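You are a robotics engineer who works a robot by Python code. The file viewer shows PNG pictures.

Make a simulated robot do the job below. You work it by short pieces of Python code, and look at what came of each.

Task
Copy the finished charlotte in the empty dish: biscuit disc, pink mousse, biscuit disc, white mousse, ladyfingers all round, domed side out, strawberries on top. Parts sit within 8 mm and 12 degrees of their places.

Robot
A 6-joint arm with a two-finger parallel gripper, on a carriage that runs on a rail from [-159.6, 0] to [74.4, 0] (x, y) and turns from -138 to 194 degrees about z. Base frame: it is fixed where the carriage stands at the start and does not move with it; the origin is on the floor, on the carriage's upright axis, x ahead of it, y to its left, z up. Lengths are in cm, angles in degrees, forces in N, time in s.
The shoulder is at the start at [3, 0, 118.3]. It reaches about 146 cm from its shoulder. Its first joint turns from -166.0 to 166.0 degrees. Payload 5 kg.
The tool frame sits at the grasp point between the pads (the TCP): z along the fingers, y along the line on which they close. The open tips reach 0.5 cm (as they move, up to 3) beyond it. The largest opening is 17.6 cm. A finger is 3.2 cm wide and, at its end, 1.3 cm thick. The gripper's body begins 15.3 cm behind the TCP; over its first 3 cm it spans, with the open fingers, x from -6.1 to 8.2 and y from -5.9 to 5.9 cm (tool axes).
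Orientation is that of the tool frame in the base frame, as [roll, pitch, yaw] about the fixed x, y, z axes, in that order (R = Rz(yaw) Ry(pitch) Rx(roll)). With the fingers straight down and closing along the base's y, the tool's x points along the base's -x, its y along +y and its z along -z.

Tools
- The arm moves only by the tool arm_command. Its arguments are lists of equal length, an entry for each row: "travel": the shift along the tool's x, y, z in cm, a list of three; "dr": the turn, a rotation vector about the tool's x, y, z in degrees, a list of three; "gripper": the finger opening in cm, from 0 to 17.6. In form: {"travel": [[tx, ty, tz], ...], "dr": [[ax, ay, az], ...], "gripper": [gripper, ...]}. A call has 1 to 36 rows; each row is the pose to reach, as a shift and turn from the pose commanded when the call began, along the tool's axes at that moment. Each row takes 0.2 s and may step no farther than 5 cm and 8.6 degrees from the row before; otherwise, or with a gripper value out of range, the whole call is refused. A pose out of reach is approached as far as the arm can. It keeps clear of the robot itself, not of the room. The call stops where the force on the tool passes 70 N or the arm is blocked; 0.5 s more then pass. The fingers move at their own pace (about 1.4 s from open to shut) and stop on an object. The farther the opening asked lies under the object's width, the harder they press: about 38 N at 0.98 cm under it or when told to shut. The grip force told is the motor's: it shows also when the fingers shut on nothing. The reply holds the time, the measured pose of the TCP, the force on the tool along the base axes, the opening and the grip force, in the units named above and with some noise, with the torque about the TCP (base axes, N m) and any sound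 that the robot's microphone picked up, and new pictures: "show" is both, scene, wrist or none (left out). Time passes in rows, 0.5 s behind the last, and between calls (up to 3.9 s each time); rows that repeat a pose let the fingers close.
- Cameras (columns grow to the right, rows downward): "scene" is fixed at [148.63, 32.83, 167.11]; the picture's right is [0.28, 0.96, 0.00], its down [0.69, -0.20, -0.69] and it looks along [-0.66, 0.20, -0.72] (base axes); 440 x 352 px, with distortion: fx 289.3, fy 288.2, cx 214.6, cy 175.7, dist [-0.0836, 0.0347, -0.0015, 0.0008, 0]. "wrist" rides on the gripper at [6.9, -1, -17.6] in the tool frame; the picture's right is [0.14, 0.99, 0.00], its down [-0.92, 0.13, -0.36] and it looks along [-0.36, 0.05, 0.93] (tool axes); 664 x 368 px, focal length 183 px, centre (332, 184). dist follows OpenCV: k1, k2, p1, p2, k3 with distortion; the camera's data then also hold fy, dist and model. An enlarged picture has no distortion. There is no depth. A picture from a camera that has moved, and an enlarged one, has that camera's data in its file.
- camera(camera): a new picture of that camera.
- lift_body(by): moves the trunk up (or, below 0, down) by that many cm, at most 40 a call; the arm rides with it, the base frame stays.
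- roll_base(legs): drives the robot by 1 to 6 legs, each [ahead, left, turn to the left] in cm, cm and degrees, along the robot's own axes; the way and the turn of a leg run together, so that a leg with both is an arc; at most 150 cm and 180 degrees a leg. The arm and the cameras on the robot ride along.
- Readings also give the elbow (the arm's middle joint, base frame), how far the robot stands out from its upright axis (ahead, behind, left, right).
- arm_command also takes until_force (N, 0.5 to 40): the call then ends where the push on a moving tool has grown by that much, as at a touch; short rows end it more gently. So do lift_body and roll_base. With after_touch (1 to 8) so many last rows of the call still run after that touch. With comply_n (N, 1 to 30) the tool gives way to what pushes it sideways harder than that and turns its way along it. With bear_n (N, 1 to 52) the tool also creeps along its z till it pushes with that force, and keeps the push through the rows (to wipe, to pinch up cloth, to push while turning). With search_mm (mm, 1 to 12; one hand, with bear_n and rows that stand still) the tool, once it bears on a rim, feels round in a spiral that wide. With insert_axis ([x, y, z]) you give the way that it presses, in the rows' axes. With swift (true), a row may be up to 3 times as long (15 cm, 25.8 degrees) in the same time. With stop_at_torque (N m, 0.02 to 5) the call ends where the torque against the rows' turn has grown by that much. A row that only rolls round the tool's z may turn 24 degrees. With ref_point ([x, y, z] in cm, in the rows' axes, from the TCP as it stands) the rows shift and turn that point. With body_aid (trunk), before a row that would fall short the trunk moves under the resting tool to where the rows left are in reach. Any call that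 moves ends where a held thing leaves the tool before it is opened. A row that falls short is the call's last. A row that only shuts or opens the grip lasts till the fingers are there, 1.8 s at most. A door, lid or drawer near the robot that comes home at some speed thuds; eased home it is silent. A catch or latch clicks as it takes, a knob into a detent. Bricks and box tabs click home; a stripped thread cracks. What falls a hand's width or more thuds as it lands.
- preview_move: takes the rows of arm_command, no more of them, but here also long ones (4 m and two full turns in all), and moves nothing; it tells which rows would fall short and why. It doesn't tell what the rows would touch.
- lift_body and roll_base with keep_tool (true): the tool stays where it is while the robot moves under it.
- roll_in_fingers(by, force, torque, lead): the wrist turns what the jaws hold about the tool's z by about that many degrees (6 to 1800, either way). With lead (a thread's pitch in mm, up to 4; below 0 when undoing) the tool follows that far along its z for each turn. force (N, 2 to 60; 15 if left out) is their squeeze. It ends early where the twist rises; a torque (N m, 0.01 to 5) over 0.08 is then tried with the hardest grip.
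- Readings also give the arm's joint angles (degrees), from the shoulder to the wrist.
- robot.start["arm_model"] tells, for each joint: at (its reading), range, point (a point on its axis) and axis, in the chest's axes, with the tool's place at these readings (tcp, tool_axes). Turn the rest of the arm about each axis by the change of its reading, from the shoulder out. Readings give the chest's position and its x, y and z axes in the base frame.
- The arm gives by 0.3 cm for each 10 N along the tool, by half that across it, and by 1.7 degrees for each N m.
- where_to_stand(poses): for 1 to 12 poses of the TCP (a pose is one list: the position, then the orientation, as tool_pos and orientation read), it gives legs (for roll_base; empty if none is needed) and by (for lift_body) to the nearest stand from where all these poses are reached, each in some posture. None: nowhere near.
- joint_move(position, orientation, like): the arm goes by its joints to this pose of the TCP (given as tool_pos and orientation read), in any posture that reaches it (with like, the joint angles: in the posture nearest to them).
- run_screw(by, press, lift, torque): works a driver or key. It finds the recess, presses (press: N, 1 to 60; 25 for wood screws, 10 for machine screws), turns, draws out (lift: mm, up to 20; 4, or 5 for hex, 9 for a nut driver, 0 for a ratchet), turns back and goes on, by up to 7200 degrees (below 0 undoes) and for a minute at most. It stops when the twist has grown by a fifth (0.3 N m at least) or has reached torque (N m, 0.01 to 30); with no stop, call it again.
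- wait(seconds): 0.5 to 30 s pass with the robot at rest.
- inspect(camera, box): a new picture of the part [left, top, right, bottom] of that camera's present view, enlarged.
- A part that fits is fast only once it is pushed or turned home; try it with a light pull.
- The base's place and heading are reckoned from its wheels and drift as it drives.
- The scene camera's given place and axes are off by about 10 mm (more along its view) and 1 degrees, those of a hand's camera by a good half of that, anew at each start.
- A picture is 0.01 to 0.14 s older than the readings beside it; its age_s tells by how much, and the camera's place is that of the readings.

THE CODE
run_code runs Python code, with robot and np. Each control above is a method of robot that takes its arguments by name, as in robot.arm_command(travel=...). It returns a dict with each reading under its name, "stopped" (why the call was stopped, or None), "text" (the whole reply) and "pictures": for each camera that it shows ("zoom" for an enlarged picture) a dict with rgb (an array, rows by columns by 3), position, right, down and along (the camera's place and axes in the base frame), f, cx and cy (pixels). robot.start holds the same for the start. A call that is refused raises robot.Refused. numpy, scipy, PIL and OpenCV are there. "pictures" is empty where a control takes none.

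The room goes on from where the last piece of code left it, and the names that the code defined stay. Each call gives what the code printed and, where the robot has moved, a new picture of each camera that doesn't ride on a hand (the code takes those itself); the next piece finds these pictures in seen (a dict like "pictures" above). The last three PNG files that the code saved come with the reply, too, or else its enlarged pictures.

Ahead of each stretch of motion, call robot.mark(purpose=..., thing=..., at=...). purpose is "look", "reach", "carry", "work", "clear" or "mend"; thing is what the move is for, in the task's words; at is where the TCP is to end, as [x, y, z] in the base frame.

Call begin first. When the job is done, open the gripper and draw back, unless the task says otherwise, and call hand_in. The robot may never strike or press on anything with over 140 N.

Request:
begin()

```text
The code runs in /workdir/runs/start0.
time_s: 0.0
tool_pos: [84.66, 18.21, 113.73]
orientation: [-179.9, -0.2, -179.9]
ft_force: [0.6, -0.2, -0.7]
moment: [-0.01, 0.01, -0.01]
grip_width: 17.59
finger_force: 0.0
joint angles: [-12.6, 35.7, 0.0, 86.6, 0.0, 57.7, 12.6]
elbow: [43.69, 9.22, 168.27]
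trunk travel left (down, up): [-15.0, 20.0]
robot x, y, heading: [-0.21, -0.49, 0.1]
stands out: [97.4, 182.6, 41.6, 24.7]
chest position: [-0.06, -0.09, 118.28]
chest axes: [[1.0, 0.0, 0.0], [0.0, 1.0, 0.0], [0.0, 0.0, 1.0]]
at 0 s; pictures: scene
```

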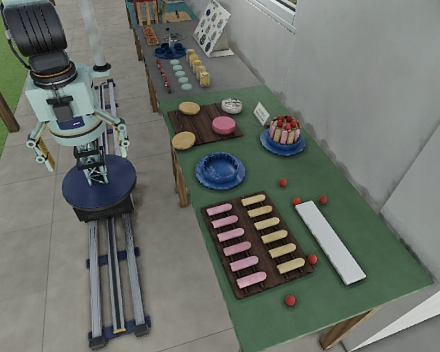

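```python
import numpy as np, json
from PIL import Image
print({k:(v if k not in('pictures',) else list(v.keys())) for k,v in robot.start.items()})
for c in ['scene','wrist']:
    r=robot.camera(camera=c)
    p=r['pictures'][c]
    print({k:v for k,v in p.items() if k!='rgb'})
    im=Image.fromarray(p['rgb']); im.resize((im.width*2,im.height*2),Image.LANCZOS).save(c+'.png')
```

```text
{'stopped': None, 'text': 'time_s: 0.0\ntool_pos: [84.66, 18.21, 113.73]\norientation: [-179.9, -0.2, -179.9]\nft_force: [0.6, -0.2, -0.7]\nmoment: [-0.01, 0.01, -0.01]\ngrip_width: 17.59\nfinger_force: 0.0\njoint angles: [-12.6, 35.7, 0.0, 86.6, 0.0, 57.7, 12.6]\nelbow: [43.69, 9.22, 168.27]\ntrunk travel left (down, up): [-15.0, 20.0]\nrobot x, y, heading: [-0.21, -0.49, 0.1]\nstands out: [97.4, 182.6, 41.6, 24.7]\nchest position: [-0.06, -0.09, 118.28]\nchest axes: [[1.0, 0.0, 0.0], [0.0, 1.0, 0.0], [0.0, 0.0, 1.0]]', 'time_s': 0.0, 'tool_pos': [84.66, 18.21, 113.73], 'orientation': [-179.9, -0.2, -179.9], 'ft_force': [0.6, -0.2, -0.7], 'moment': [-0.01, 0.01, -0.01], 'grip_width': 17.59, 'finger_force': 0.0, 'joint angles': [-12.6, 35.7, 0.0, 86.6, 0.0, 57.7, 12.6], 'elbow': [43.69, 9.22, 168.27], 'trunk travel left (down, up)': [-15.0, 20.0], 'robot x, y, heading': [-0.21, -0.49, 0.1], 'stands out': [97.4, 182.6, 41.6, 24.7], 'chest position': [-0.06, -0.09, 118.28], 'chest axes': [[1.0, 0.0, 0.0], [0.0, 1.0, 0.0], [0.0, 0.0, 1.0]], 'pictures': ['scene', 'wrist'], 'arm_model': {'at': [-12.56, 35.67, 0.0, 86.64, 0.0, 57.68, 12.56], 'range': [[-164.0, 164.0], [-84.0, 118.0], [0.0, 0.0], [2.0, 147.0], [-164.0, 164.0], [-115.0, 115.0], [-172.0, 172.0]], 'point': [[3.0, 0.0, -17.8], [3.0, 0.0, 0.0], [14.09, 2.47, 15.83], [43.54, 9.03, 50.15], [58.31, 12.32, 45.9], [84.7, 18.2, 28.8], [84.7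, 18.2, 21.8]], 'axis': [[0.0, 0.0, -1.0], [-0.2175, 0.9761, 0.0], [0.0, 0.0, 0.0], [-0.2175, 0.9761, 0.0], [0.8249, 0.1838, -0.5346], [-0.2175, 0.9761, 0.0], [0.0, 0.0, -1.0]], 'slides': [False, False, False, False, False, False, False], 'tcp': [84.7, 18.2, -4.5], 'tool_axes': [[-1.0, 0.0, 0.0], [0.0, 1.0, 0.0], [0.0, 0.0, -1.0]]}}
{'position': array([148.63,  32.83, 167.11]), 'right': array([0.2829, 0.9591, 0.    ]), 'down': array([ 0.6942, -0.2048, -0.6901]), 'along': array([-0.6619,  0.1952, -0.7237]), 'f': 289.3, 'cx': 214.6, 'cy': 175.7, 'fy': 288.2, 'dist': array([-0.0836,  0.0347, -0.0015,  0.0008,  0.    ]), 'model': 'radial', 'age_s': 0.069}
{'position': array([ 77.76,  17.27, 131.39]), 'right': array([-1.371e-01,  9.906e-01, -8.000e-04]), 'down': array([0.923 , 0.1281, 0.363 ]), 'along': array([ 0.3598,  0.0491, -0.9318]), 'f': 183.0, 'cx': 332.0, 'cy': 184.0, 'age_s': 0.073}
at 0 s; pictures: scene.png, wrist.png
```

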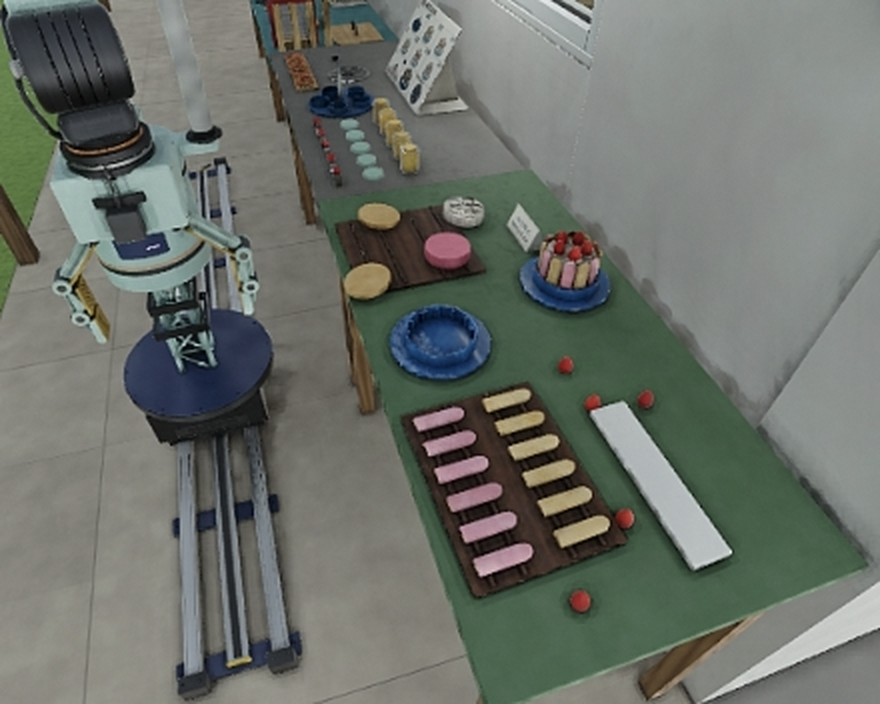

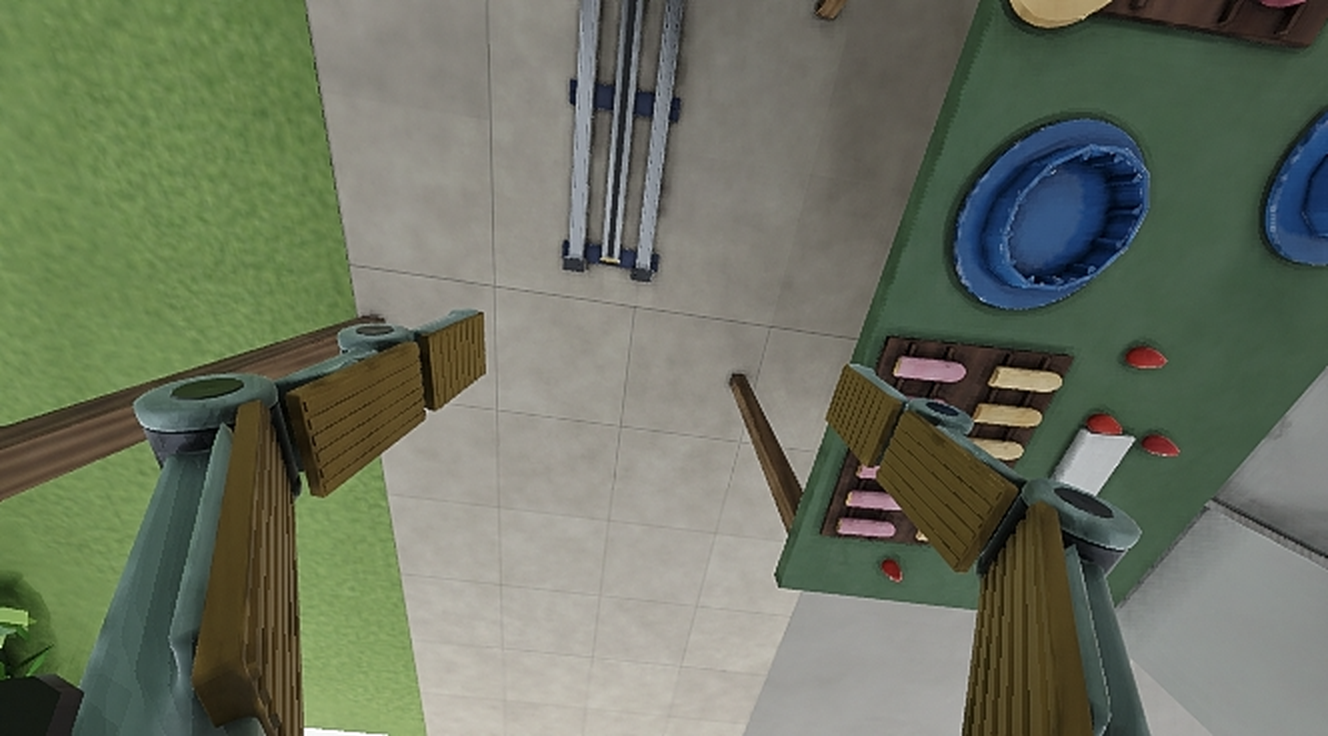

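```python
Z={}
def zoom(cam,box,name,show=True):
    r=robot.inspect(camera=cam,box=list(box))
    p=r['pictures']['zoom']; Z[name]=p
    if show: Image.fromarray(p['rgb']).save(name+'.png')
    return p
p=zoom('scene',[250,98,316,162],'s_model')
print(p['rgb'].shape,{k:v for k,v in p.items() if k!='rgb'})
p=zoom('scene',[160,90,255,195],'s_parts')
p=zoom('scene',[190,170,380,320],'s_lady')
```

```text
(351, 440, 3) {'position': array([148.63,  32.83, 167.11]), 'right': array([0.2829, 0.9591, 0.    ]), 'down': array([ 0.6942, -0.2048, -0.6901]), 'along': array([-0.6619,  0.1952, -0.7237]), 'f': 1554.6, 'cx': -151.5, 'cy': 424.5, 'age_s': 0.069}
at 0 s; pictures: s_model.png, s_parts.png, s_lady.png
```

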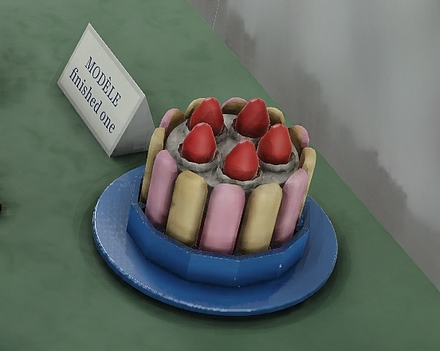

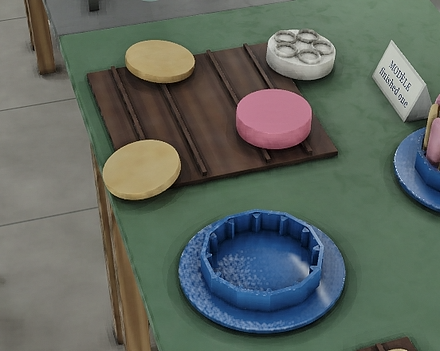

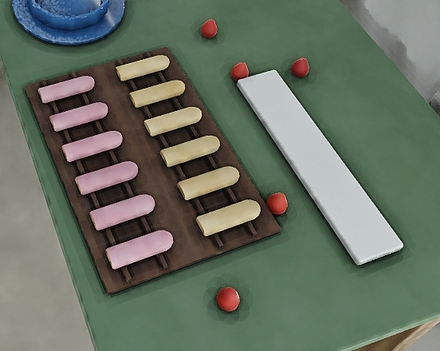

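```python
def zs(cam,box,name,k=2):
    p=zoom(cam,box,name,False)
    im=Image.fromarray(p['rgb']); im.resize((im.width*k,im.height*k),Image.LANCZOS).save(name+'.png'); return p
p=zs('scene',[260,108,310,158],'s_model'); print(p['f'])
p=zs('scene',[190,145,250,195],'s_dish'); print(p['f'])
p=zs('scene',[200,90,250,140],'s_mousse'); print(p['f'])
```

```text
1992.7
2016.7
1999.4
at 0 s; pictures: s_model.png, s_dish.png, s_mousse.png
```

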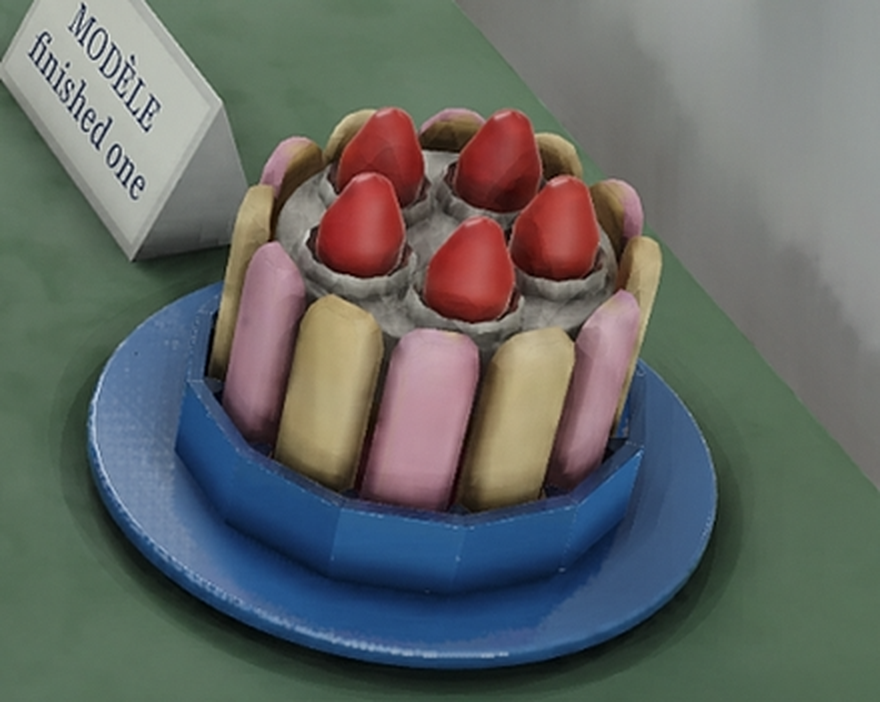

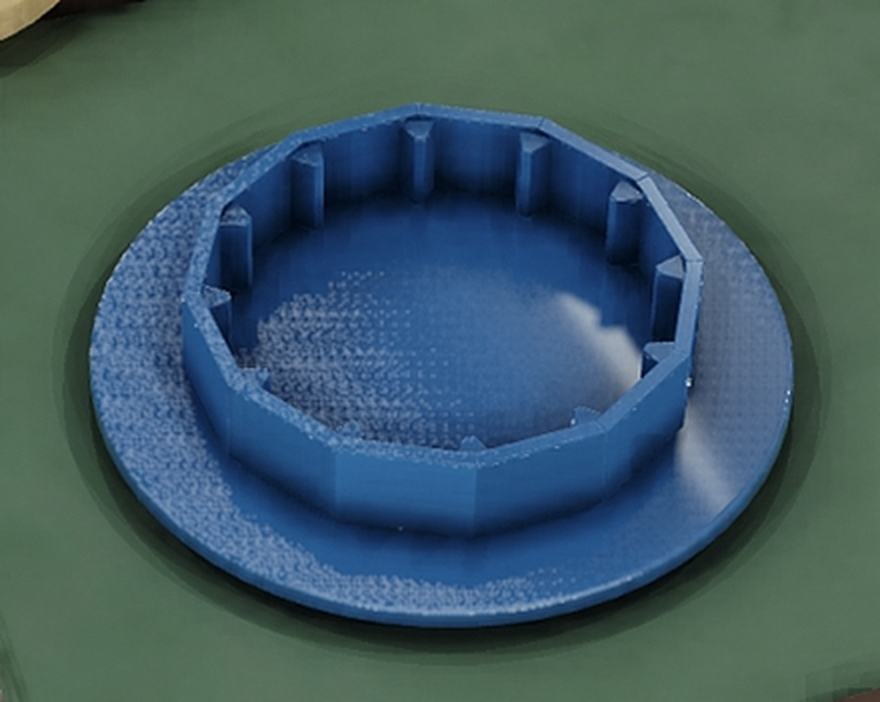

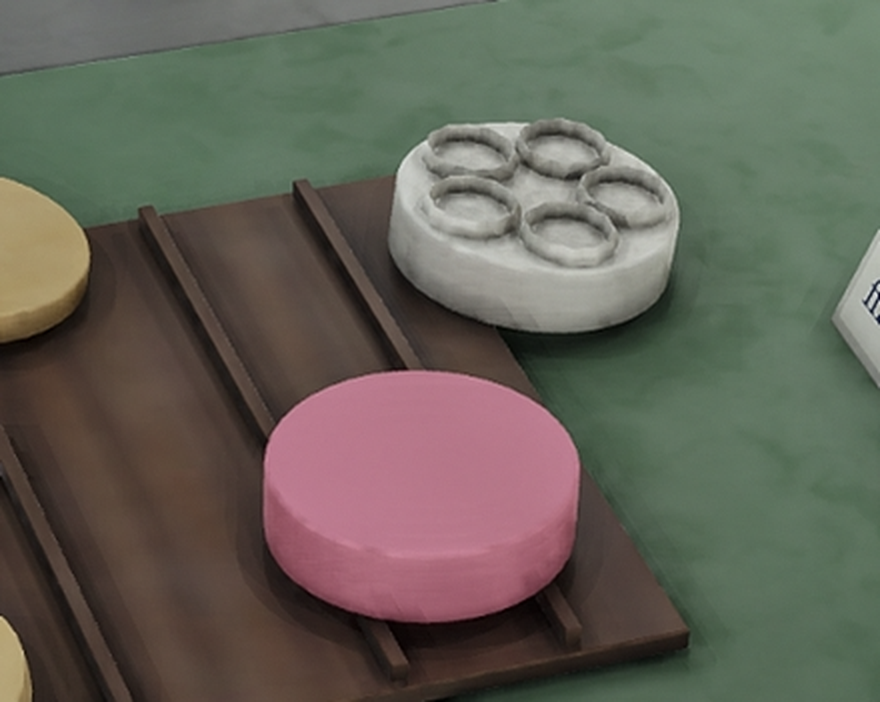

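```python
p=zs('wrist',[465,50,590,165],'w_dish'); print(p['f'],p['rgb'].shape)
p=zs('wrist',[405,160,600,300],'w_lady'); print(p['f'])
p=zs('scene',[195,185,275,245],'s_lady1'); print(p['f'])
```

```text
585.7 (368, 664, 3)
481.1
1579.9
at 0 s; pictures: w_dish.png, w_lady.png, s_lady1.png
```

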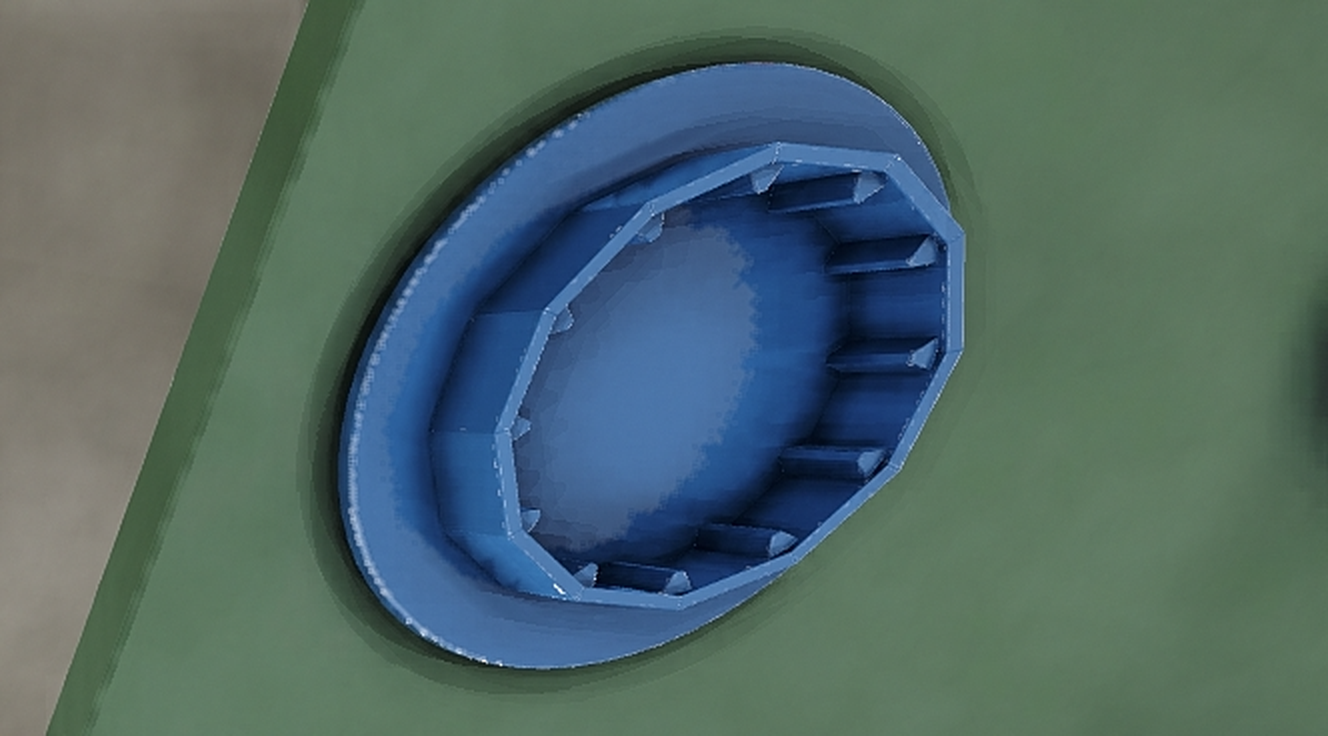

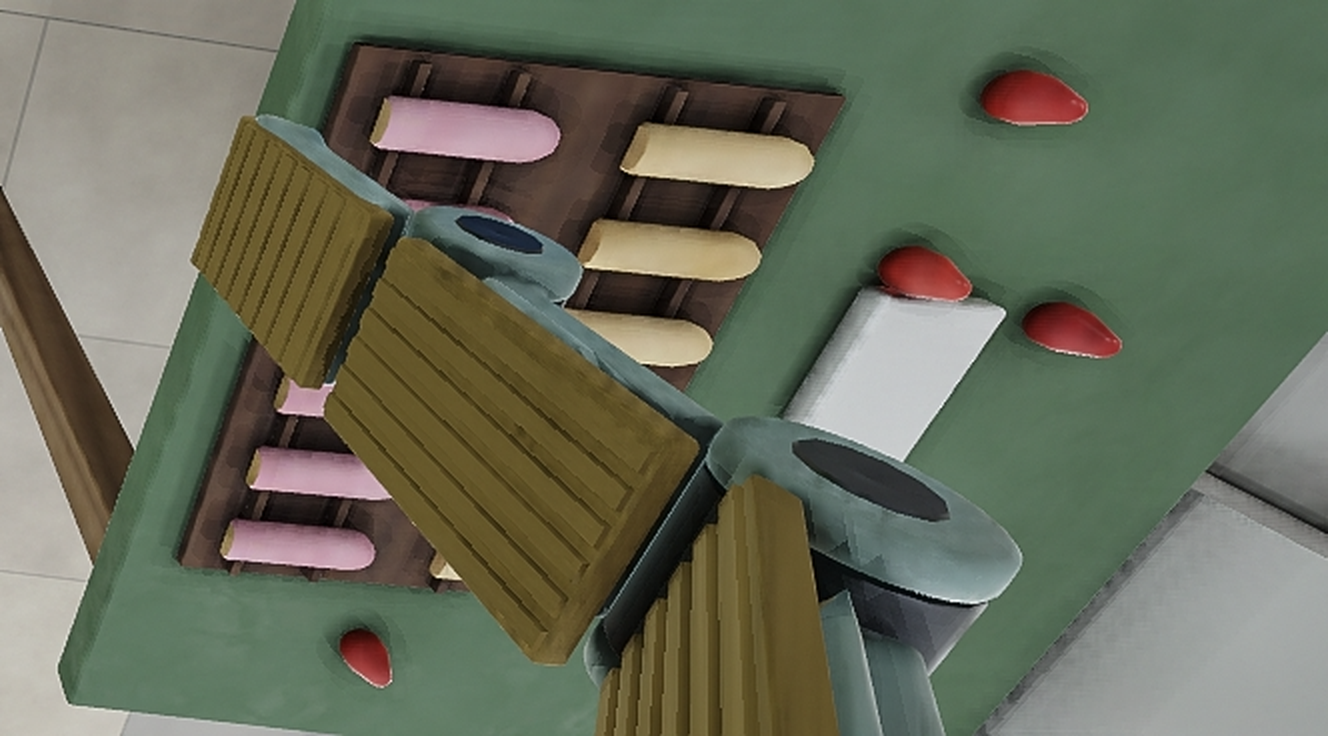

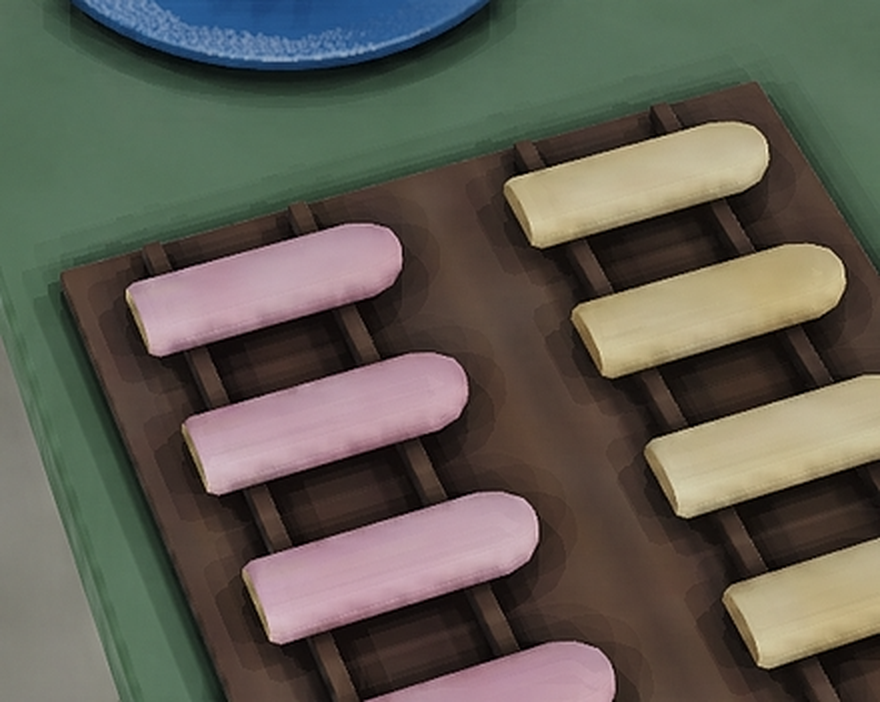

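```python
from scipy.optimize import least_squares
from scipy.spatial.transform import Rotation as Rot
import cv2
np.set_printoptions(precision=2,suppress=True,linewidth=150)
def ray(p,u,v,k=2):
    u=(u+0.5)/k-0.5; v=(v+0.5)/k-0.5
    d=np.array(p['along'])+np.array(p['right'])*(u-p['cx'])/p['f']+np.array(p['down'])*(v-p['cy'])/p.get('fy',p['f'])
    return np.array(p['position'],float),d/np.linalg.norm(d)
def onz(p,u,v,z,k=2):
    o,d=ray(p,u,v,k); return o+d*(z-o[2])/d[2]
def proj(p,X,k=2):
    X=np.atleast_2d(X)-p['position']; z=X@p['along']
    u=p['cx']+p['f']*(X@p['right'])/z; v=p['cy']+p.get('fy',p['f'])*(X@p['down'])/z
    return (np.stack([u,v],1)+0.5)*k-0.5
def tri(obs):
    A=np.zeros((3,3));b=np.zeros(3)
    for o,d in obs:
        M=np.eye(3)-np.outer(d,d);A+=M;b+=M@o
    X=np.linalg.solve(A,b)
    return X,[round(float(np.linalg.norm(np.cross(X-o,d))),2) for o,d in obs]
sd=[(416,103),(543,118),(648,174),(701,261),(693,351),(604,428),(473,463),(336,447),(228,390),(182,301),(209,208),(293,137)]
wd=[(778,143),(897,154),(964,233),(962,350),(903,468),(797,563),(682,608),(577,598),(510,537),(496,432),(545,311),(646,204)]
for s in [-1,0,1]:
    print(s)
    P=[]
    for i in range(12):
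        X,e=tri([ray(Z['s_dish'],*sd[i]),ray(Z['w_dish'],*wd[(i+s)%12])]);P.append(X)
        print(X,e)
    P=np.array(P);c=P.mean(0);print(c,np.linalg.norm(P-c,axis=1),np.degrees(np.arctan2(P[:,1]-c[1],P[:,0]-c[0])))
```

```text
-1
[65.36 58.23 87.76] [1.46, 1.46]
[62.64 63.6  84.54] [0.55, 0.55]
[62.95 67.5  83.25] [0.85, 0.85]
[66.24 68.45 84.21] [2.28, 2.28]
[70.82 66.69 86.54] [3.21, 3.21]
[75.27 62.55 89.68] [3.71, 3.71]
[78.41 57.81 92.54] [3.49, 3.49]
[79.69 53.58 94.66] [2.77, 2.77]
[79.24 50.54 95.73] [1.71, 1.71]
[77.22 49.29 95.71] [0.44, 0.44]
[73.8  50.24 94.2 ] [0.75, 0.75]
[69.59 53.32 91.42] [1.45, 1.45]
[71.77 58.48 90.02] [ 6.8  11.81 14.32 12.79  8.97  5.38  7.13 10.41 12.31 12.11  9.46  5.78] [-177.73  150.72  134.35  119.03   96.57   49.34   -5.81  -31.72  -46.78  -59.34  -76.14 -112.88]
0
[64.19 59.3  88.24] [0.02, 0.02]
[64.07 63.52 87.25] [0.63, 0.63]
[66.35 66.26 87.18] [1.31, 1.31]
[70.18 66.71 87.86] [1.94, 1.94]
[74.24 65.11 89.02] [2.3, 2.3]
[77.68 61.38 90.6 ] [2.41, 2.41]
[79.43 57.14 91.99] [2.22, 2.22]
[79.3  53.33 92.9 ] [1.72, 1.72]
[77.52 50.7  93.25] [1.15, 1.15]
[74.29 49.98 92.81] [0.49, 0.49]
[70.39 51.45 91.63] [0.04, 0.04]
[66.67 54.77 89.94] [0.22, 0.22]
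[72.03 58.3  90.22] [ 8.15  9.96 10.23  8.93  7.26  6.45  7.7   9.21  9.86  9.01  7.19  6.42] [ 172.76  146.76  125.52  102.37   72.02   28.54   -8.92  -34.39  -54.15  -74.78 -103.44 -146.59]
1
[65.51 59.26 90.72] [1.08, 1.08]
[67.15 62.53 90.71] [1.06, 1.06]
[70.11 64.68 90.56] [1.03, 1.03]
[73.65 65.05 90.39] [1.1, 1.1]
[76.87 63.67 90.21] [0.99, 0.99]
[78.85 60.53 90.2 ] [1.07, 1.07]
[79.03 56.86 90.11] [1.08, 1.08]
[77.44 53.59 90.12] [1.11, 1.11]
[74.43 51.49 90.07] [1.22, 1.22]
[70.91 51.12 90.28] [1.26, 1.26]
[67.74 52.66 90.46] [1.19, 1.19]
[65.75 55.6  90.64] [1.16, 1.16]
[72.29 58.08 90.37] [6.88 6.8  6.94 7.1  7.23 7.   6.85 6.84 6.95 7.1  7.08 7.  ] [ 170.15  139.1   108.24   78.96   50.61   20.4   -10.3   -41.11  -72.01 -101.15 -129.97 -159.15]
at 0 s; pictures: none, as the robot has not moved
```

```python
p=zs('scene',[0,0,260,210],'s_robot')
p=zs('scene',[220,20,440,200],'s_wall')
p=zs('wrist',[130,140,260,260],'w_fingL')
def pose(r):
    return np.array(r['tool_pos'],float),Rot.from_euler('xyz',r['orientation'],degrees=True).as_matrix()
T0,R0=pose(robot.start)
def ontool(p,u,v,T,R,y,k=2):
    o,d=ray(p,u,v,k);o=R.T@(o-T);d=R.T@d
    return o+d*(y-o[1])/d[1]
for uv in [(248,116),(392,207),(320,387),(192,262)]:
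    print(ontool(Z['w_lady'],*uv,T0,R0,8.8))
```

```text
[ 1.83  8.8  -0.84]
[ 2.07  8.8  -5.15]
[-1.04  8.8  -5.2 ]
[-1.42  8.8  -0.63]
at 0 s; pictures: s_robot.png, s_wall.png, w_fingL.png
```

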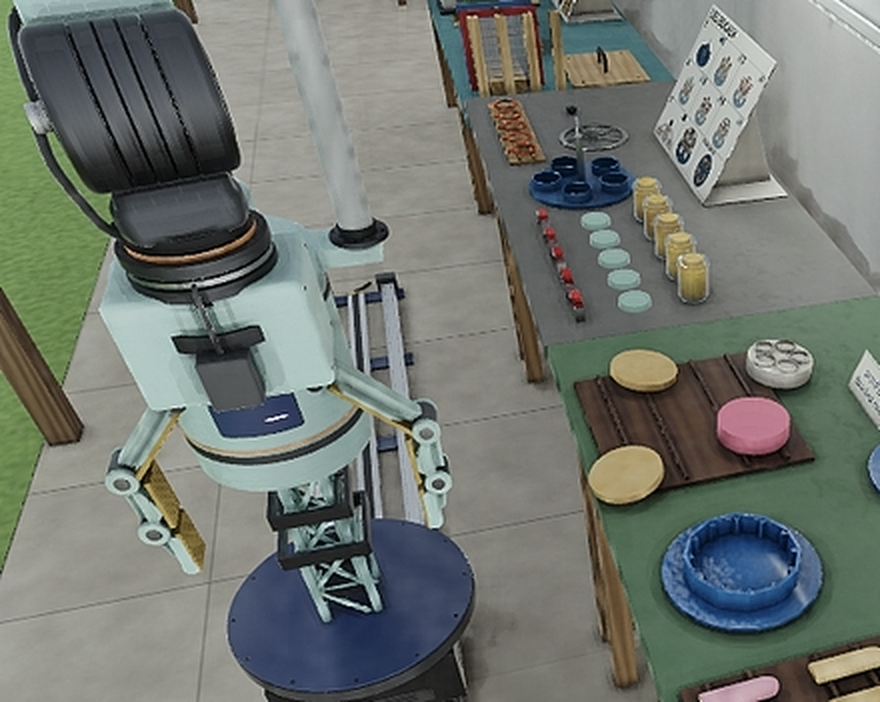

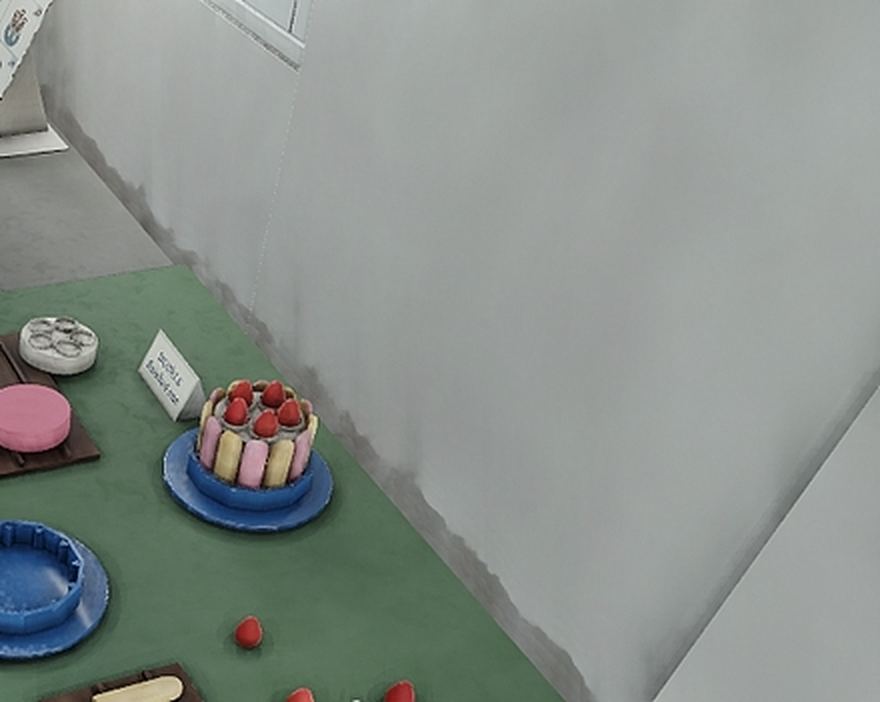

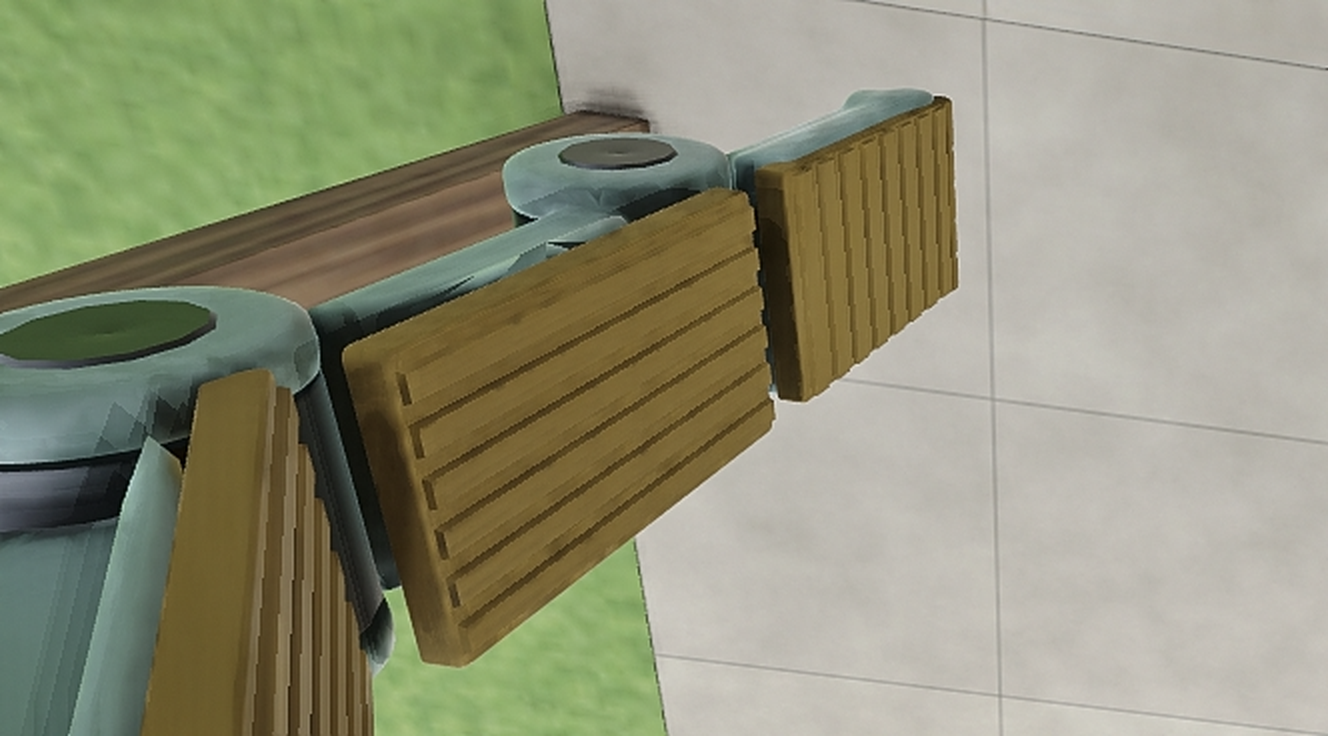

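```python
S=Z['s_lady1'];W=Z['w_lady']
pairs={'board c0':((62,272),(357,44)),'board c1':((756,84),(845,95)),'p0 corner a':((126,291),(387,97)),'p0 corner b':((155,355),(371,146)),'p0 tip':((403,256),(560,136)),'y0 a':((503,187),(638,124)),'y0 b':((537,247),(621,170)),'y0 tip':((770,152),(814,162))}
for k,(a,b) in pairs.items():
    print(k,*tri([ray(S,*a),ray(W,*b)]))
SL=Z['s_lady']
for k,a,b in [('s0',(209,29),(1033,98)),('s1',(240,71),(924,272)),('s2',(301,68),(1071,329)),('s4',(228,299),(365,657))]:
    print(k,*tri([ray(SL,*a,k=1),ray(W,*b)]))
zt=86.3
for k,a in [('s3',(277,204)),('p5',(140,250)),('y5',(228,218))]: print(k,onz(SL,*a,zt+1.7,k=1))
SP=Z['s_parts']
for k,a,h in [('d1',(141,167),2.5),('d2',(160,59),2.5),('pink',(273,112),4),('white',(301,48),4)]: print(k,onz(SP,*a,zt+h,k=1))
print('model',onz(Z['s_model'],402,450,zt+.7), 'dish',onz(Z['s_dish'],441,365,zt+.7))
print('sign',onz(Z['s_wall'],177,420,zt),onz(Z['s_wall'],138,372,zt))
print('table',onz(Z['s_wall'],186,264,zt),onz(Z['s_wall'],560,700,zt),onz(Z['s_robot'],549,345,zt))
for z in (95,105,115,125):print('mast',onz(Z['s_robot'],357,233,z))
```

```text
board c0 [87.37 46.45 86.04] [1.06, 1.06]
board c1 [86.49 70.68 86.5 ] [1.02, 1.02]
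p0 corner a [89.49 48.03 87.19] [1.09, 1.09]
p0 corner b [92.07 48.27 87.09] [1.08, 1.08]
p0 tip [90.35 57.   87.12] [1.27, 1.27]
y0 a [89.06 60.63 87.37] [0.93, 0.93]
y0 b [91.53 60.94 87.26] [1.0, 1.0]
y0 tip [89.85 69.72 87.39] [1.2, 1.2]
s0 [85.26 78.77 87.24] [1.02, 1.02]
s1 [94.88 79.57 86.99] [0.88, 0.88]
s2 [97.03 89.23 86.98] [0.91, 0.91]
s4 [126.28  61.87  86.03] [0.72, 0.72]
s3 [117.95  72.29  88.  ]
p5 [118.63  52.64  88.  ]
y5 [117.89  65.18  88.  ]
d1 [52.91 47.29 88.8 ]
d2 [29.36 55.22 88.8 ]
pink [48.39 66.5  90.3 ]
white [34.66 75.16 90.3 ]
model [62.97 88.97 87.  ] dish [73.54 57.19 87.  ]
sign [50.34 85.5  86.3 ] [39.23 84.72 86.3 ]
table [ 14.97 102.05  86.3 ] [101.97 103.17  86.3 ] [14.6  42.62 86.3 ]
mast [-15.61  15.52  95.  ]
mast [  7.16  17.92 105.  ]
mast [ 29.94  20.32 115.  ]
mast [ 52.72  22.72 125.  ]
at 0 s; pictures: none, as the robot has not moved
```

```python
AM=robot.start['arm_model']
JI=[0,1,3,4,5,6]
AT=np.array(AM['at'])[JI];RG=np.array(AM['range'])[JI];PT=np.array(AM['point'])[JI];AX=np.array(AM['axis'])[JI]
AX=AX/np.linalg.norm(AX,axis=1)[:,None]
TCP0=np.array(AM['tcp']);TR0=np.array(AM['tool_axes']).T
def rv(v): return cv2.Rodrigues(np.asarray(v,float))[0]
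def lg(R): return Rot.from_matrix(R).as_rotvec()
def Rz(a): return rv([0,0,np.radians(a)])
def fk(q,base,full=False):
    R=Rz(base[2]);t=np.array([base[0],base[1],base[3]],float);ax=[];pts=[]
    for i in range(6):
        ax.append(R@AX[i]);pts.append(R@PT[i]+t)
        Ri=rv(AX[i]*np.radians(q[i]-AT[i]));t=t+R@(PT[i]-Ri@PT[i]);R=R@Ri
    p=R@TCP0+t
    if full: return p,R@TR0,np.array(ax),np.array(pts)
    return p,R@TR0
def ik(p,R,q0,base,n=60):
    q=np.array(q0,float)
    for _ in range(n):
        p1,R1,ax,pts=fk(q,base,True)
        e=np.r_[p-p1,30*lg(R@R1.T)]
        if np.linalg.norm(e)<1e-3:return q,True
        J=np.r_[np.cross(ax,p1-pts).T,30*ax.T]
        dq=np.degrees(np.linalg.solve(J.T@J+1e-1*np.eye(6),J.T@e))
        q+=dq*min(1,20/np.abs(dq).max())
    return q,False
def sols(p,R,base):
    out=[]
    w=p-33.3*R[:,2];az=np.degrees(np.arctan2(w[1]-base[1],w[0]-base[0]))-base[2]
    for s in ([-az,20,100,0,60,0],[-az,20,100,0,-40,0],[-az,20,100,80,60,0],[-az,20,100,-80,60,0]):
        q,ok=ik(p,R,s,base)
        if ok:
            for qq in (q,q*[1,1,1,1,-1,1]+[0,0,0,180,0,180]):
                qq=(qq+180)%360-180
                if not any(np.abs(qq-o).max()<1 for o in out): out.append(qq)
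            break
    return out
def margin(q): return min((q-RG[:,0]).min(),(RG[:,1]-q).min())
def Rlady(L,N,a):
    a=np.radians(a);z=-np.cos(a)*N-np.sin(a)*L;x=np.sin(a)*N-np.cos(a)*L
    return np.c_[x,np.cross(z,x),z]
ex,ey,ez=np.eye(3)
def er(phi): return np.array([np.cos(np.radians(phi)),np.sin(np.radians(phi)),0])
for a in (50,):
  for bx,bz in ((40,118),(40,133),(55,125),(55,138),(70,118),(70,138)):
    base=(bx,0,70,bz);print('a',a,base)
    for nm,p in (('p0',(90,56,88)),('p5',(119,56,88)),('y0',(90,68,88)),('y5',(118,68,88))):
        s=sols(np.array(p,float),Rlady(ey,ez,a),base);s.sort(key=lambda q:abs(q[3]));print(nm,[(np.round(q),round(margin(q))) for q in s[:1]])
    for phi in range(5,360,30):
        s=sols(np.array([72.5,58,95])+6.5*er(phi),Rlady(ez,er(phi),a),base);s.sort(key=lambda q:abs(q[3]));print(phi,[(np.round(q),round(margin(q))) for q in s[:1]])
```

```text
a 50 (40, 0, 70, 118)
p0 [(array([ 12.,  63.,  79., -24.,  84., -19.]), 31)]
p5 [(array([ 25.,  83.,  27., -34., 107., -44.]), 8)]
y0 [(array([  8.,  71.,  56., -22.,  98., -22.]), 17)]
y5 []
5 [(array([  26.,   50.,   96.,   26.,   70., -158.]), 14)]
35 [(array([  17.,   54.,   85.,   11.,   80., -168.]), 4)]
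65 [(array([  8.,  55.,  82.,  -2.,  83., 178.]), -6)]
95 [(array([ -1.,  53.,  88., -16.,  78., 164.]), 8)]
125 [(array([ -9.,  48., 101., -31.,  65., 155.]), 17)]
155 [(array([-15.,  42., 118., -52.,  50., 155.]), 17)]
185 [(array([-16.,  38., 136.,  89., -39., -10.]), 11)]
215 [(array([ -8.,  36., 152.,  37., -46.,   7.]), -5)]
245 [(array([ 13.,  37., 157.,  -7., -54.,  -2.]), -10)]
275 [(array([ 31.,  36., 147., -53., -42.,  -4.]), 0)]
305 [(array([  36.,   39.,  130.,   77.,   41., -163.]), 9)]
335 [(array([  33.,   44.,  112.,   44.,   55., -154.]), 18)]
a 50 (40, 0, 70, 133)
p0 [(array([ 12.,  74.,  74., -24.,  79., -17.]), 36)]
p5 []
y0 [(array([  8.,  82.,  50., -21.,  94., -21.]), 21)]
y5 []
5 [(array([  26.,   60.,   95.,   28.,   61., -162.]), 10)]
35 [(array([  17.,   64.,   83.,   12.,   72., -170.]), 2)]
65 [(array([  8.,  65.,  80.,  -2.,  75., 178.]), -6)]
95 [(array([ -1.,  63.,  86., -16.,  69., 167.]), 5)]
125 [(array([ -9.,  59.,  99., -34.,  57., 161.]), 11)]
155 [(array([-15.,  55., 116., -62.,  43., 168.]), 4)]
185 [(array([-16.,  54., 134.,  72., -42.,  12.]), 13)]
215 [(array([ -8.,  57., 149.,  30., -61.,  20.]), -2)]
245 [(array([ 13.,  59., 154.,  -6., -74.,  -5.]), -7)]
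275 [(array([ 31.,  55., 145., -41., -54., -21.]), 2)]
305 [(array([ 36.,  54., 129., -88., -40.,  -4.]), 18)]
335 [(array([  33.,   56.,  111.,   51.,   47., -164.]), 8)]
a 50 (55, 0, 70, 125)
p0 [(array([  3.,  64.,  89., -18.,  75., -11.]), 40)]
p5 [(array([ 19.,  74.,  60., -29.,  89., -27.]), 26)]
y0 [(array([  1.,  71.,  69., -16.,  89., -13.]), 26)]
y5 [(array([ 14.,  86.,  28., -27., 108., -33.]), 7)]
5 [(array([  18.,   50.,  110.,   35.,   55., -162.]), 10)]
35 [(array([   9.,   54.,   98.,   18.,   66., -167.]), 5)]
65 [(array([  -1.,   56.,   92.,    4.,   72., -177.]), -5)]
95 [(array([-10.,  55.,  94., -10.,  71., 172.]), 0)]
125 [(array([-20.,  52., 103., -25.,  62., 164.]), 8)]
155 [(array([-28.,  48., 117., -46.,  49., 164.]), 8)]
185 [(array([-32.,  45., 135., -83.,  40., 180.]), -8)]
215 [(array([-29.,  46., 152.,  49., -50.,  21.]), -5)]
245 [(array([-11.,  52., 164.,  11., -75.,  10.]), -17)]
275 [(array([ 15.,  49., 160., -27., -65., -20.]), -13)]
305 [(array([ 25.,  45., 144., -70., -43., -14.]), 3)]
335 [(array([  24.,   46.,  127.,   64.,   43., -170.]), 2)]
a 50 (55, 0, 70, 138)
p0 [(array([  3.,  74.,  83., -19.,  71.,  -9.]), 44)]
p5 [(array([ 19.,  84.,  52., -29.,  87., -26.]), 28)]
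y0 [(array([  1.,  81.,  62., -16.,  85., -12.]), 30)]
y5 []
5 [(array([  18.,   61.,  108.,   39.,   48., -169.]), 3)]
35 [(array([   9.,   64.,   95.,   19.,   60., -169.]), 3)]
65 [(array([  -1.,   65.,   89.,    4.,   65., -177.]), -5)]
95 [(array([-10.,  65.,  91., -10.,  64., 173.]), -1)]
125 [(array([-20.,  62., 100., -27.,  55., 168.]), 4)]
155 [(array([-27.,  60., 115., -52.,  43., 173.]), -1)]
185 [(array([-32.,  59., 131.,  85., -40.,  16.]), 16)]
215 [(array([-29.,  63., 148.,  42., -59.,  33.]), -1)]
245 [(array([-11.,  71., 158.,  10., -88.,  12.]), -11)]
275 [(array([ 15.,  68., 155., -25., -77., -26.]), -8)]
305 [(array([ 25.,  61., 141., -59., -48., -29.]), 6)]
335 [(array([ 24.,  59., 124.,  74.,  39., 176.]), -4)]
a 50 (70, 0, 70, 118)
p0 [(array([ -6.,  57.,  98., -11.,  75.,  -6.]), 40)]
p5 [(array([ 11.,  63.,  80., -24.,  84., -19.]), 31)]
y0 [(array([-8., 63., 79., -9., 88., -7.]), 27)]
y5 [(array([  7.,  70.,  59., -21.,  97., -21.]), 18)]
5 [(array([   7.,   41.,  121.,   44.,   51., -161.]), 11)]
35 [(array([  -1.,   46.,  107.,   25.,   64., -162.]), 10)]
65 [(array([ -11.,   49.,   98.,   10.,   73., -171.]), 1)]
95 [(array([-21.,  50.,  96.,  -3.,  75., 177.]), -5)]
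125 [(array([-31.,  48., 101., -17.,  69., 167.]), 5)]
155 [(array([-40.,  44., 113., -32.,  59., 160.]), 12)]
185 [(array([-47.,  39., 129., -57.,  46., 164.]), 8)]
215 [(array([-49.,  36., 146.,  81., -40.,   4.]), 1)]
245 [(array([-39.,  38., 162.,  33., -56.,  17.]), -15)]
275 [(array([-12.,  41., 167.,  -9., -68.,  -7.]), -20)]
305 [(array([  8.,  37., 156., -52., -47., -15.]), -9)]
335 [(array([  12.,   37.,  138.,   78.,   41., -173.]), -1)]
a 50 (70, 0, 70, 138)
p0 [(array([ -6.,  72.,  91., -11.,  66.,  -4.]), 46)]
p5 [(array([ 11.,  78.,  72., -24.,  77., -16.]), 38)]
y0 [(array([-8., 78., 71., -9., 81., -6.]), 34)]
y5 [(array([  7.,  85.,  49., -21.,  93., -19.]), 22)]
5 [(array([   7.,   59.,  118.,   56.,   41., -177.]), -5)]
35 [(array([  -1.,   62.,  104.,   29.,   52., -169.]), 3)]
65 [(array([ -11.,   64.,   95.,   11.,   61., -174.]), -2)]
95 [(array([-21.,  64.,  93.,  -3.,  63., 178.]), -6)]
125 [(array([-31.,  63.,  98., -18.,  58., 171.]), 1)]
155 [(array([-40.,  60., 110., -39.,  47., 171.]), 1)]
185 [(array([ -47.,   59.,  125.,  -73.,   39., -174.]), -2)]
215 [(array([-49.,  61., 142.,  60., -47.,  32.]), 5)]
245 [(array([-39.,  70., 157.,  27., -79.,  31.]), -10)]
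275 [(array([-12.,  75., 161.,  -8., -95., -11.]), -14)]
305 [(array([  8.,  65., 151., -40., -63., -36.]), -4)]
335 [(array([ 12.,  59., 135., -80., -40., -22.]), 12)]
at 0 s; pictures: none, as the robot has not moved
```

```python
def fitpoly(p,uv,z,n=12):
    P=np.array([onz(p,*a,z) for a in uv])[:,:2]
    def f(x):
        ang=np.arctan2(P[:,1]-x[1],P[:,0]-x[0]);k=np.round((ang-x[3])/(2*np.pi/n))
        return (P-x[:2]-x[2]*np.c_[np.cos(x[3]+k*2*np.pi/n),np.sin(x[3]+k*2*np.pi/n)]).ravel()
    A=np.c_[2*P,np.ones(len(P))];s=np.linalg.lstsq(A,(P**2).sum(1),rcond=None)[0]
    x0=[s[0],s[1],np.sqrt(s[2]+s[0]**2+s[1]**2),np.arctan2(P[0,1]-s[1],P[0,0]-s[0])]
    r=least_squares(f,x0);return r.x[:3],np.degrees(r.x[3])%(360/n),np.abs(r.fun).max()
print(fitpoly(Z['s_dish'],sd,89.5));print(fitpoly(Z['w_dish'],wd,89.5))
md=[(187,378),(238,455),(338,503),(465,517),(577,496),(643,447)]
c,ph,e=fitpoly(Z['s_model'],md,89.5);print(c,ph,e)
print('pink front foot',onz(Z['s_model'],408,503,89.5)[:2]-c[:2])
print('rings on board',fitpoly(Z['s_mousse'],[(471,148),(563,143),(624,189),(569,227),(471,200)],90,5))
for z in (98,99):print('model berries',fitpoly(Z['s_model'],[(392,111),(511,114),(568,179),(484,221),(372,176)],z,5))
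```

```text
(array([72.68, 57.5 ,  7.18]), np.float64(19.692450772488996), np.float64(0.162079336532015))
(array([71.47, 60.38,  7.29]), np.float64(18.10740622938306), np.float64(0.09232438425057676))
[62.35 89.29  7.14] 15.664403534594115 0.25714717779154483
pink front foot [ 5.63 -3.  ]
rings on board (array([33.14, 75.83,  2.91]), np.float64(67.66119259630224), np.float64(0.2805909052905631))
model berries (array([62.98, 88.95,  3.  ]), np.float64(54.67392140454166), np.float64(0.06708385928813886))
model berries (array([64.22, 88.14,  2.96]), np.float64(54.67392140417593), np.float64(0.06611317688997129))
at 0 s; pictures: none, as the robot has not moved
```

```python
p=zs('scene',[160,118,210,160],'s_d1')
p=zs('scene',[162,88,212,128],'s_d2')
p=zs('scene',[275,175,335,222],'s_berries')
```

```text
at 0 s; pictures: s_d1.png, s_d2.png, s_berries.png
```

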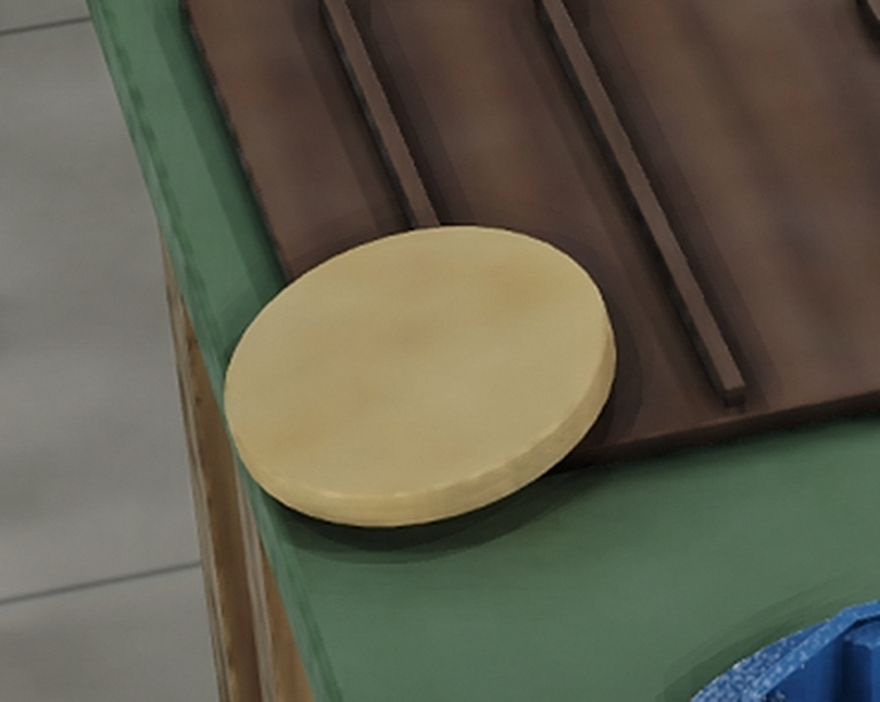

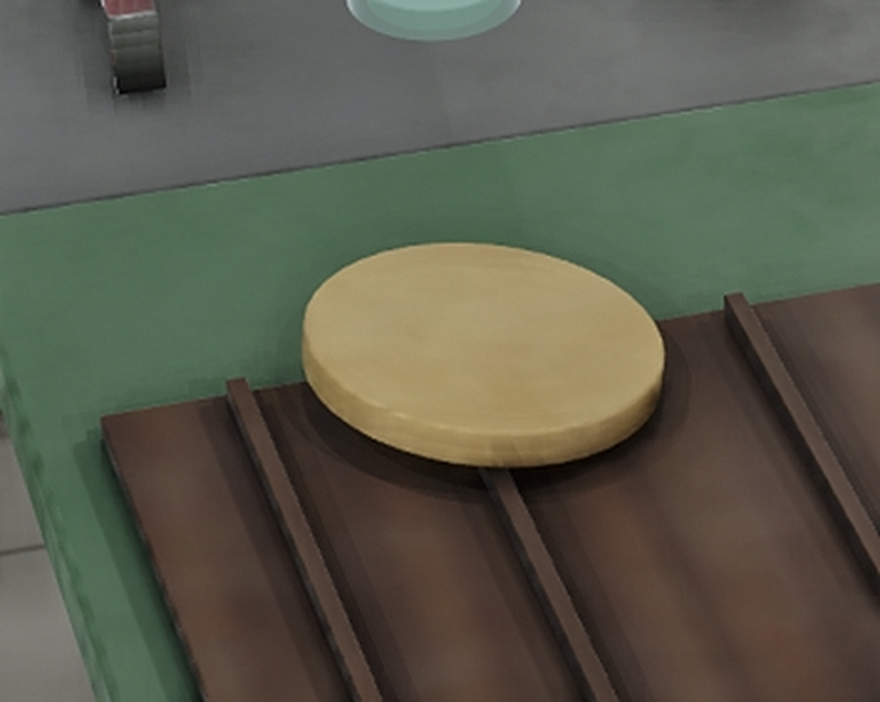

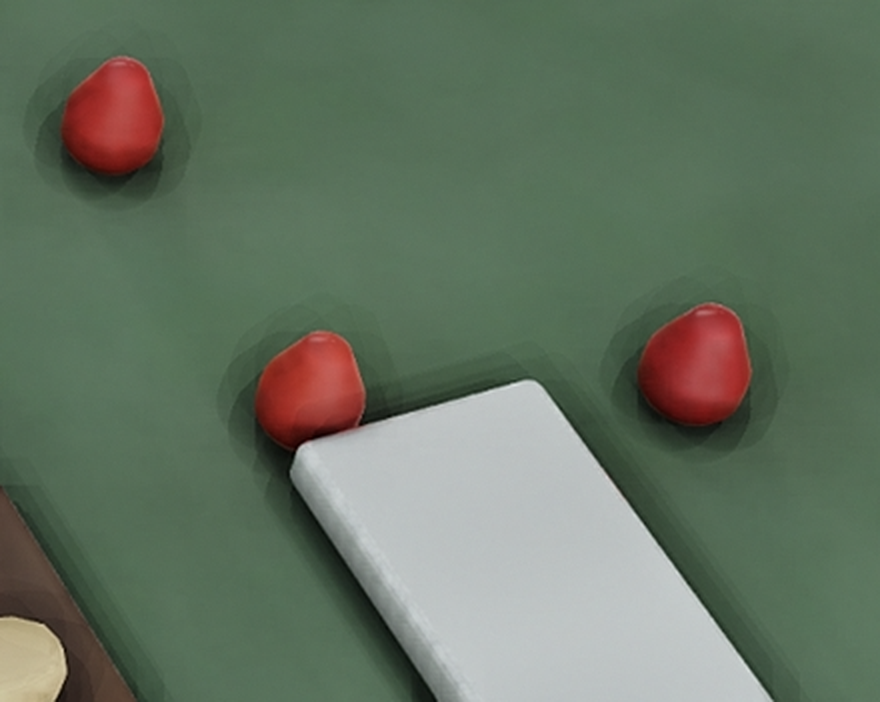

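```python
robot.mark(purpose='reach',thing='biscuit disc',at=[52,48,92])
r=robot.roll_base(legs=[[30,0,0],[0,0,60]],keep_tool=True)
print(r['text'])
```

```text
time_s: 15.1
tool_pos: [84.75, 18.06, 113.83]
orientation: [179.9, 0.2, 179.8]
ft_force: [0.1, -0.3, -0.3]
moment: [-0.05, -0.01, -0.03]
grip_width: 17.59
finger_force: 0.1
joint angles: [44.1, 14.7, 0.0, 124.9, 0.1, 40.2, 16.4]
elbow: [52.18, 8.59, 180.14]
trunk travel left (down, up): [-15.0, 20.0]
robot x, y, heading: [30.75, 0.17, 60.2]
stands out: [53.3, 117.1, 192.0, 64.7]
chest position: [30.6, 0.06, 118.37]
chest axes: [[0.4944, 0.8692, -0.0001], [-0.8692, 0.4944, -0.0001], [-0.0001, 0.0001, 1.0]]
at 15 s; pictures: scene
```

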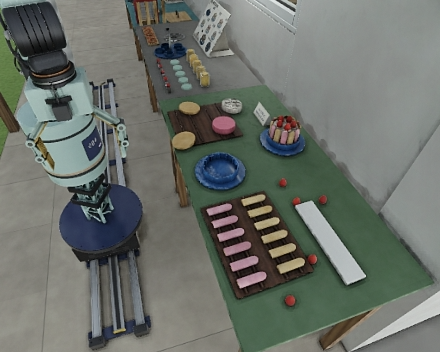

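```python
from scipy.spatial.transform import Slerp
from scipy.ndimage import gaussian_filter1d
def state(n=8):
    rs=[robot.camera(camera='wrist') for _ in range(n)]
    p=np.mean([r['tool_pos'] for r in rs],0);R=Rot.from_euler('xyz',[r['orientation'] for r in rs],degrees=True).mean().as_matrix()
    return dict(p=p,R=R,g=np.mean([r['grip_width'] for r in rs]),q=np.mean([r['joint angles'] for r in rs],0)[JI],F=np.mean([r['ft_force'] for r in rs],0),ff=np.mean([r['finger_force'] for r in rs]),rs=rs)
t=state(12)
print(t['p'],np.std([r['tool_pos'] for r in t['rs']],0),np.std([(np.array(r['orientation']))%360 for r in t['rs']],0)[[0,2]],[r['time_s'] for r in t['rs']])
print(t['rs'][0].keys())
print([r['pictures']['wrist']['position'] for r in t['rs'][:4]],[r['tool_pos'] for r in t['rs'][:4]])
r=robot.lift_body(by=-14);print(r['text'])
```

```text
Traceback (most recent call last):
  File "code12", line 8, in <module>
    t=state(12)
  File "code12", line 6, in state
    p=np.mean([r['tool_pos'] for r in rs],0);R=Rot.from_euler('xyz',[r['orientation'] for r in rs],degrees=True).mean().as_matrix()
               ~^^^^^^^^^^^^
KeyError: 'tool_pos'
at 15 s; pictures: none, as the robot has not moved
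```

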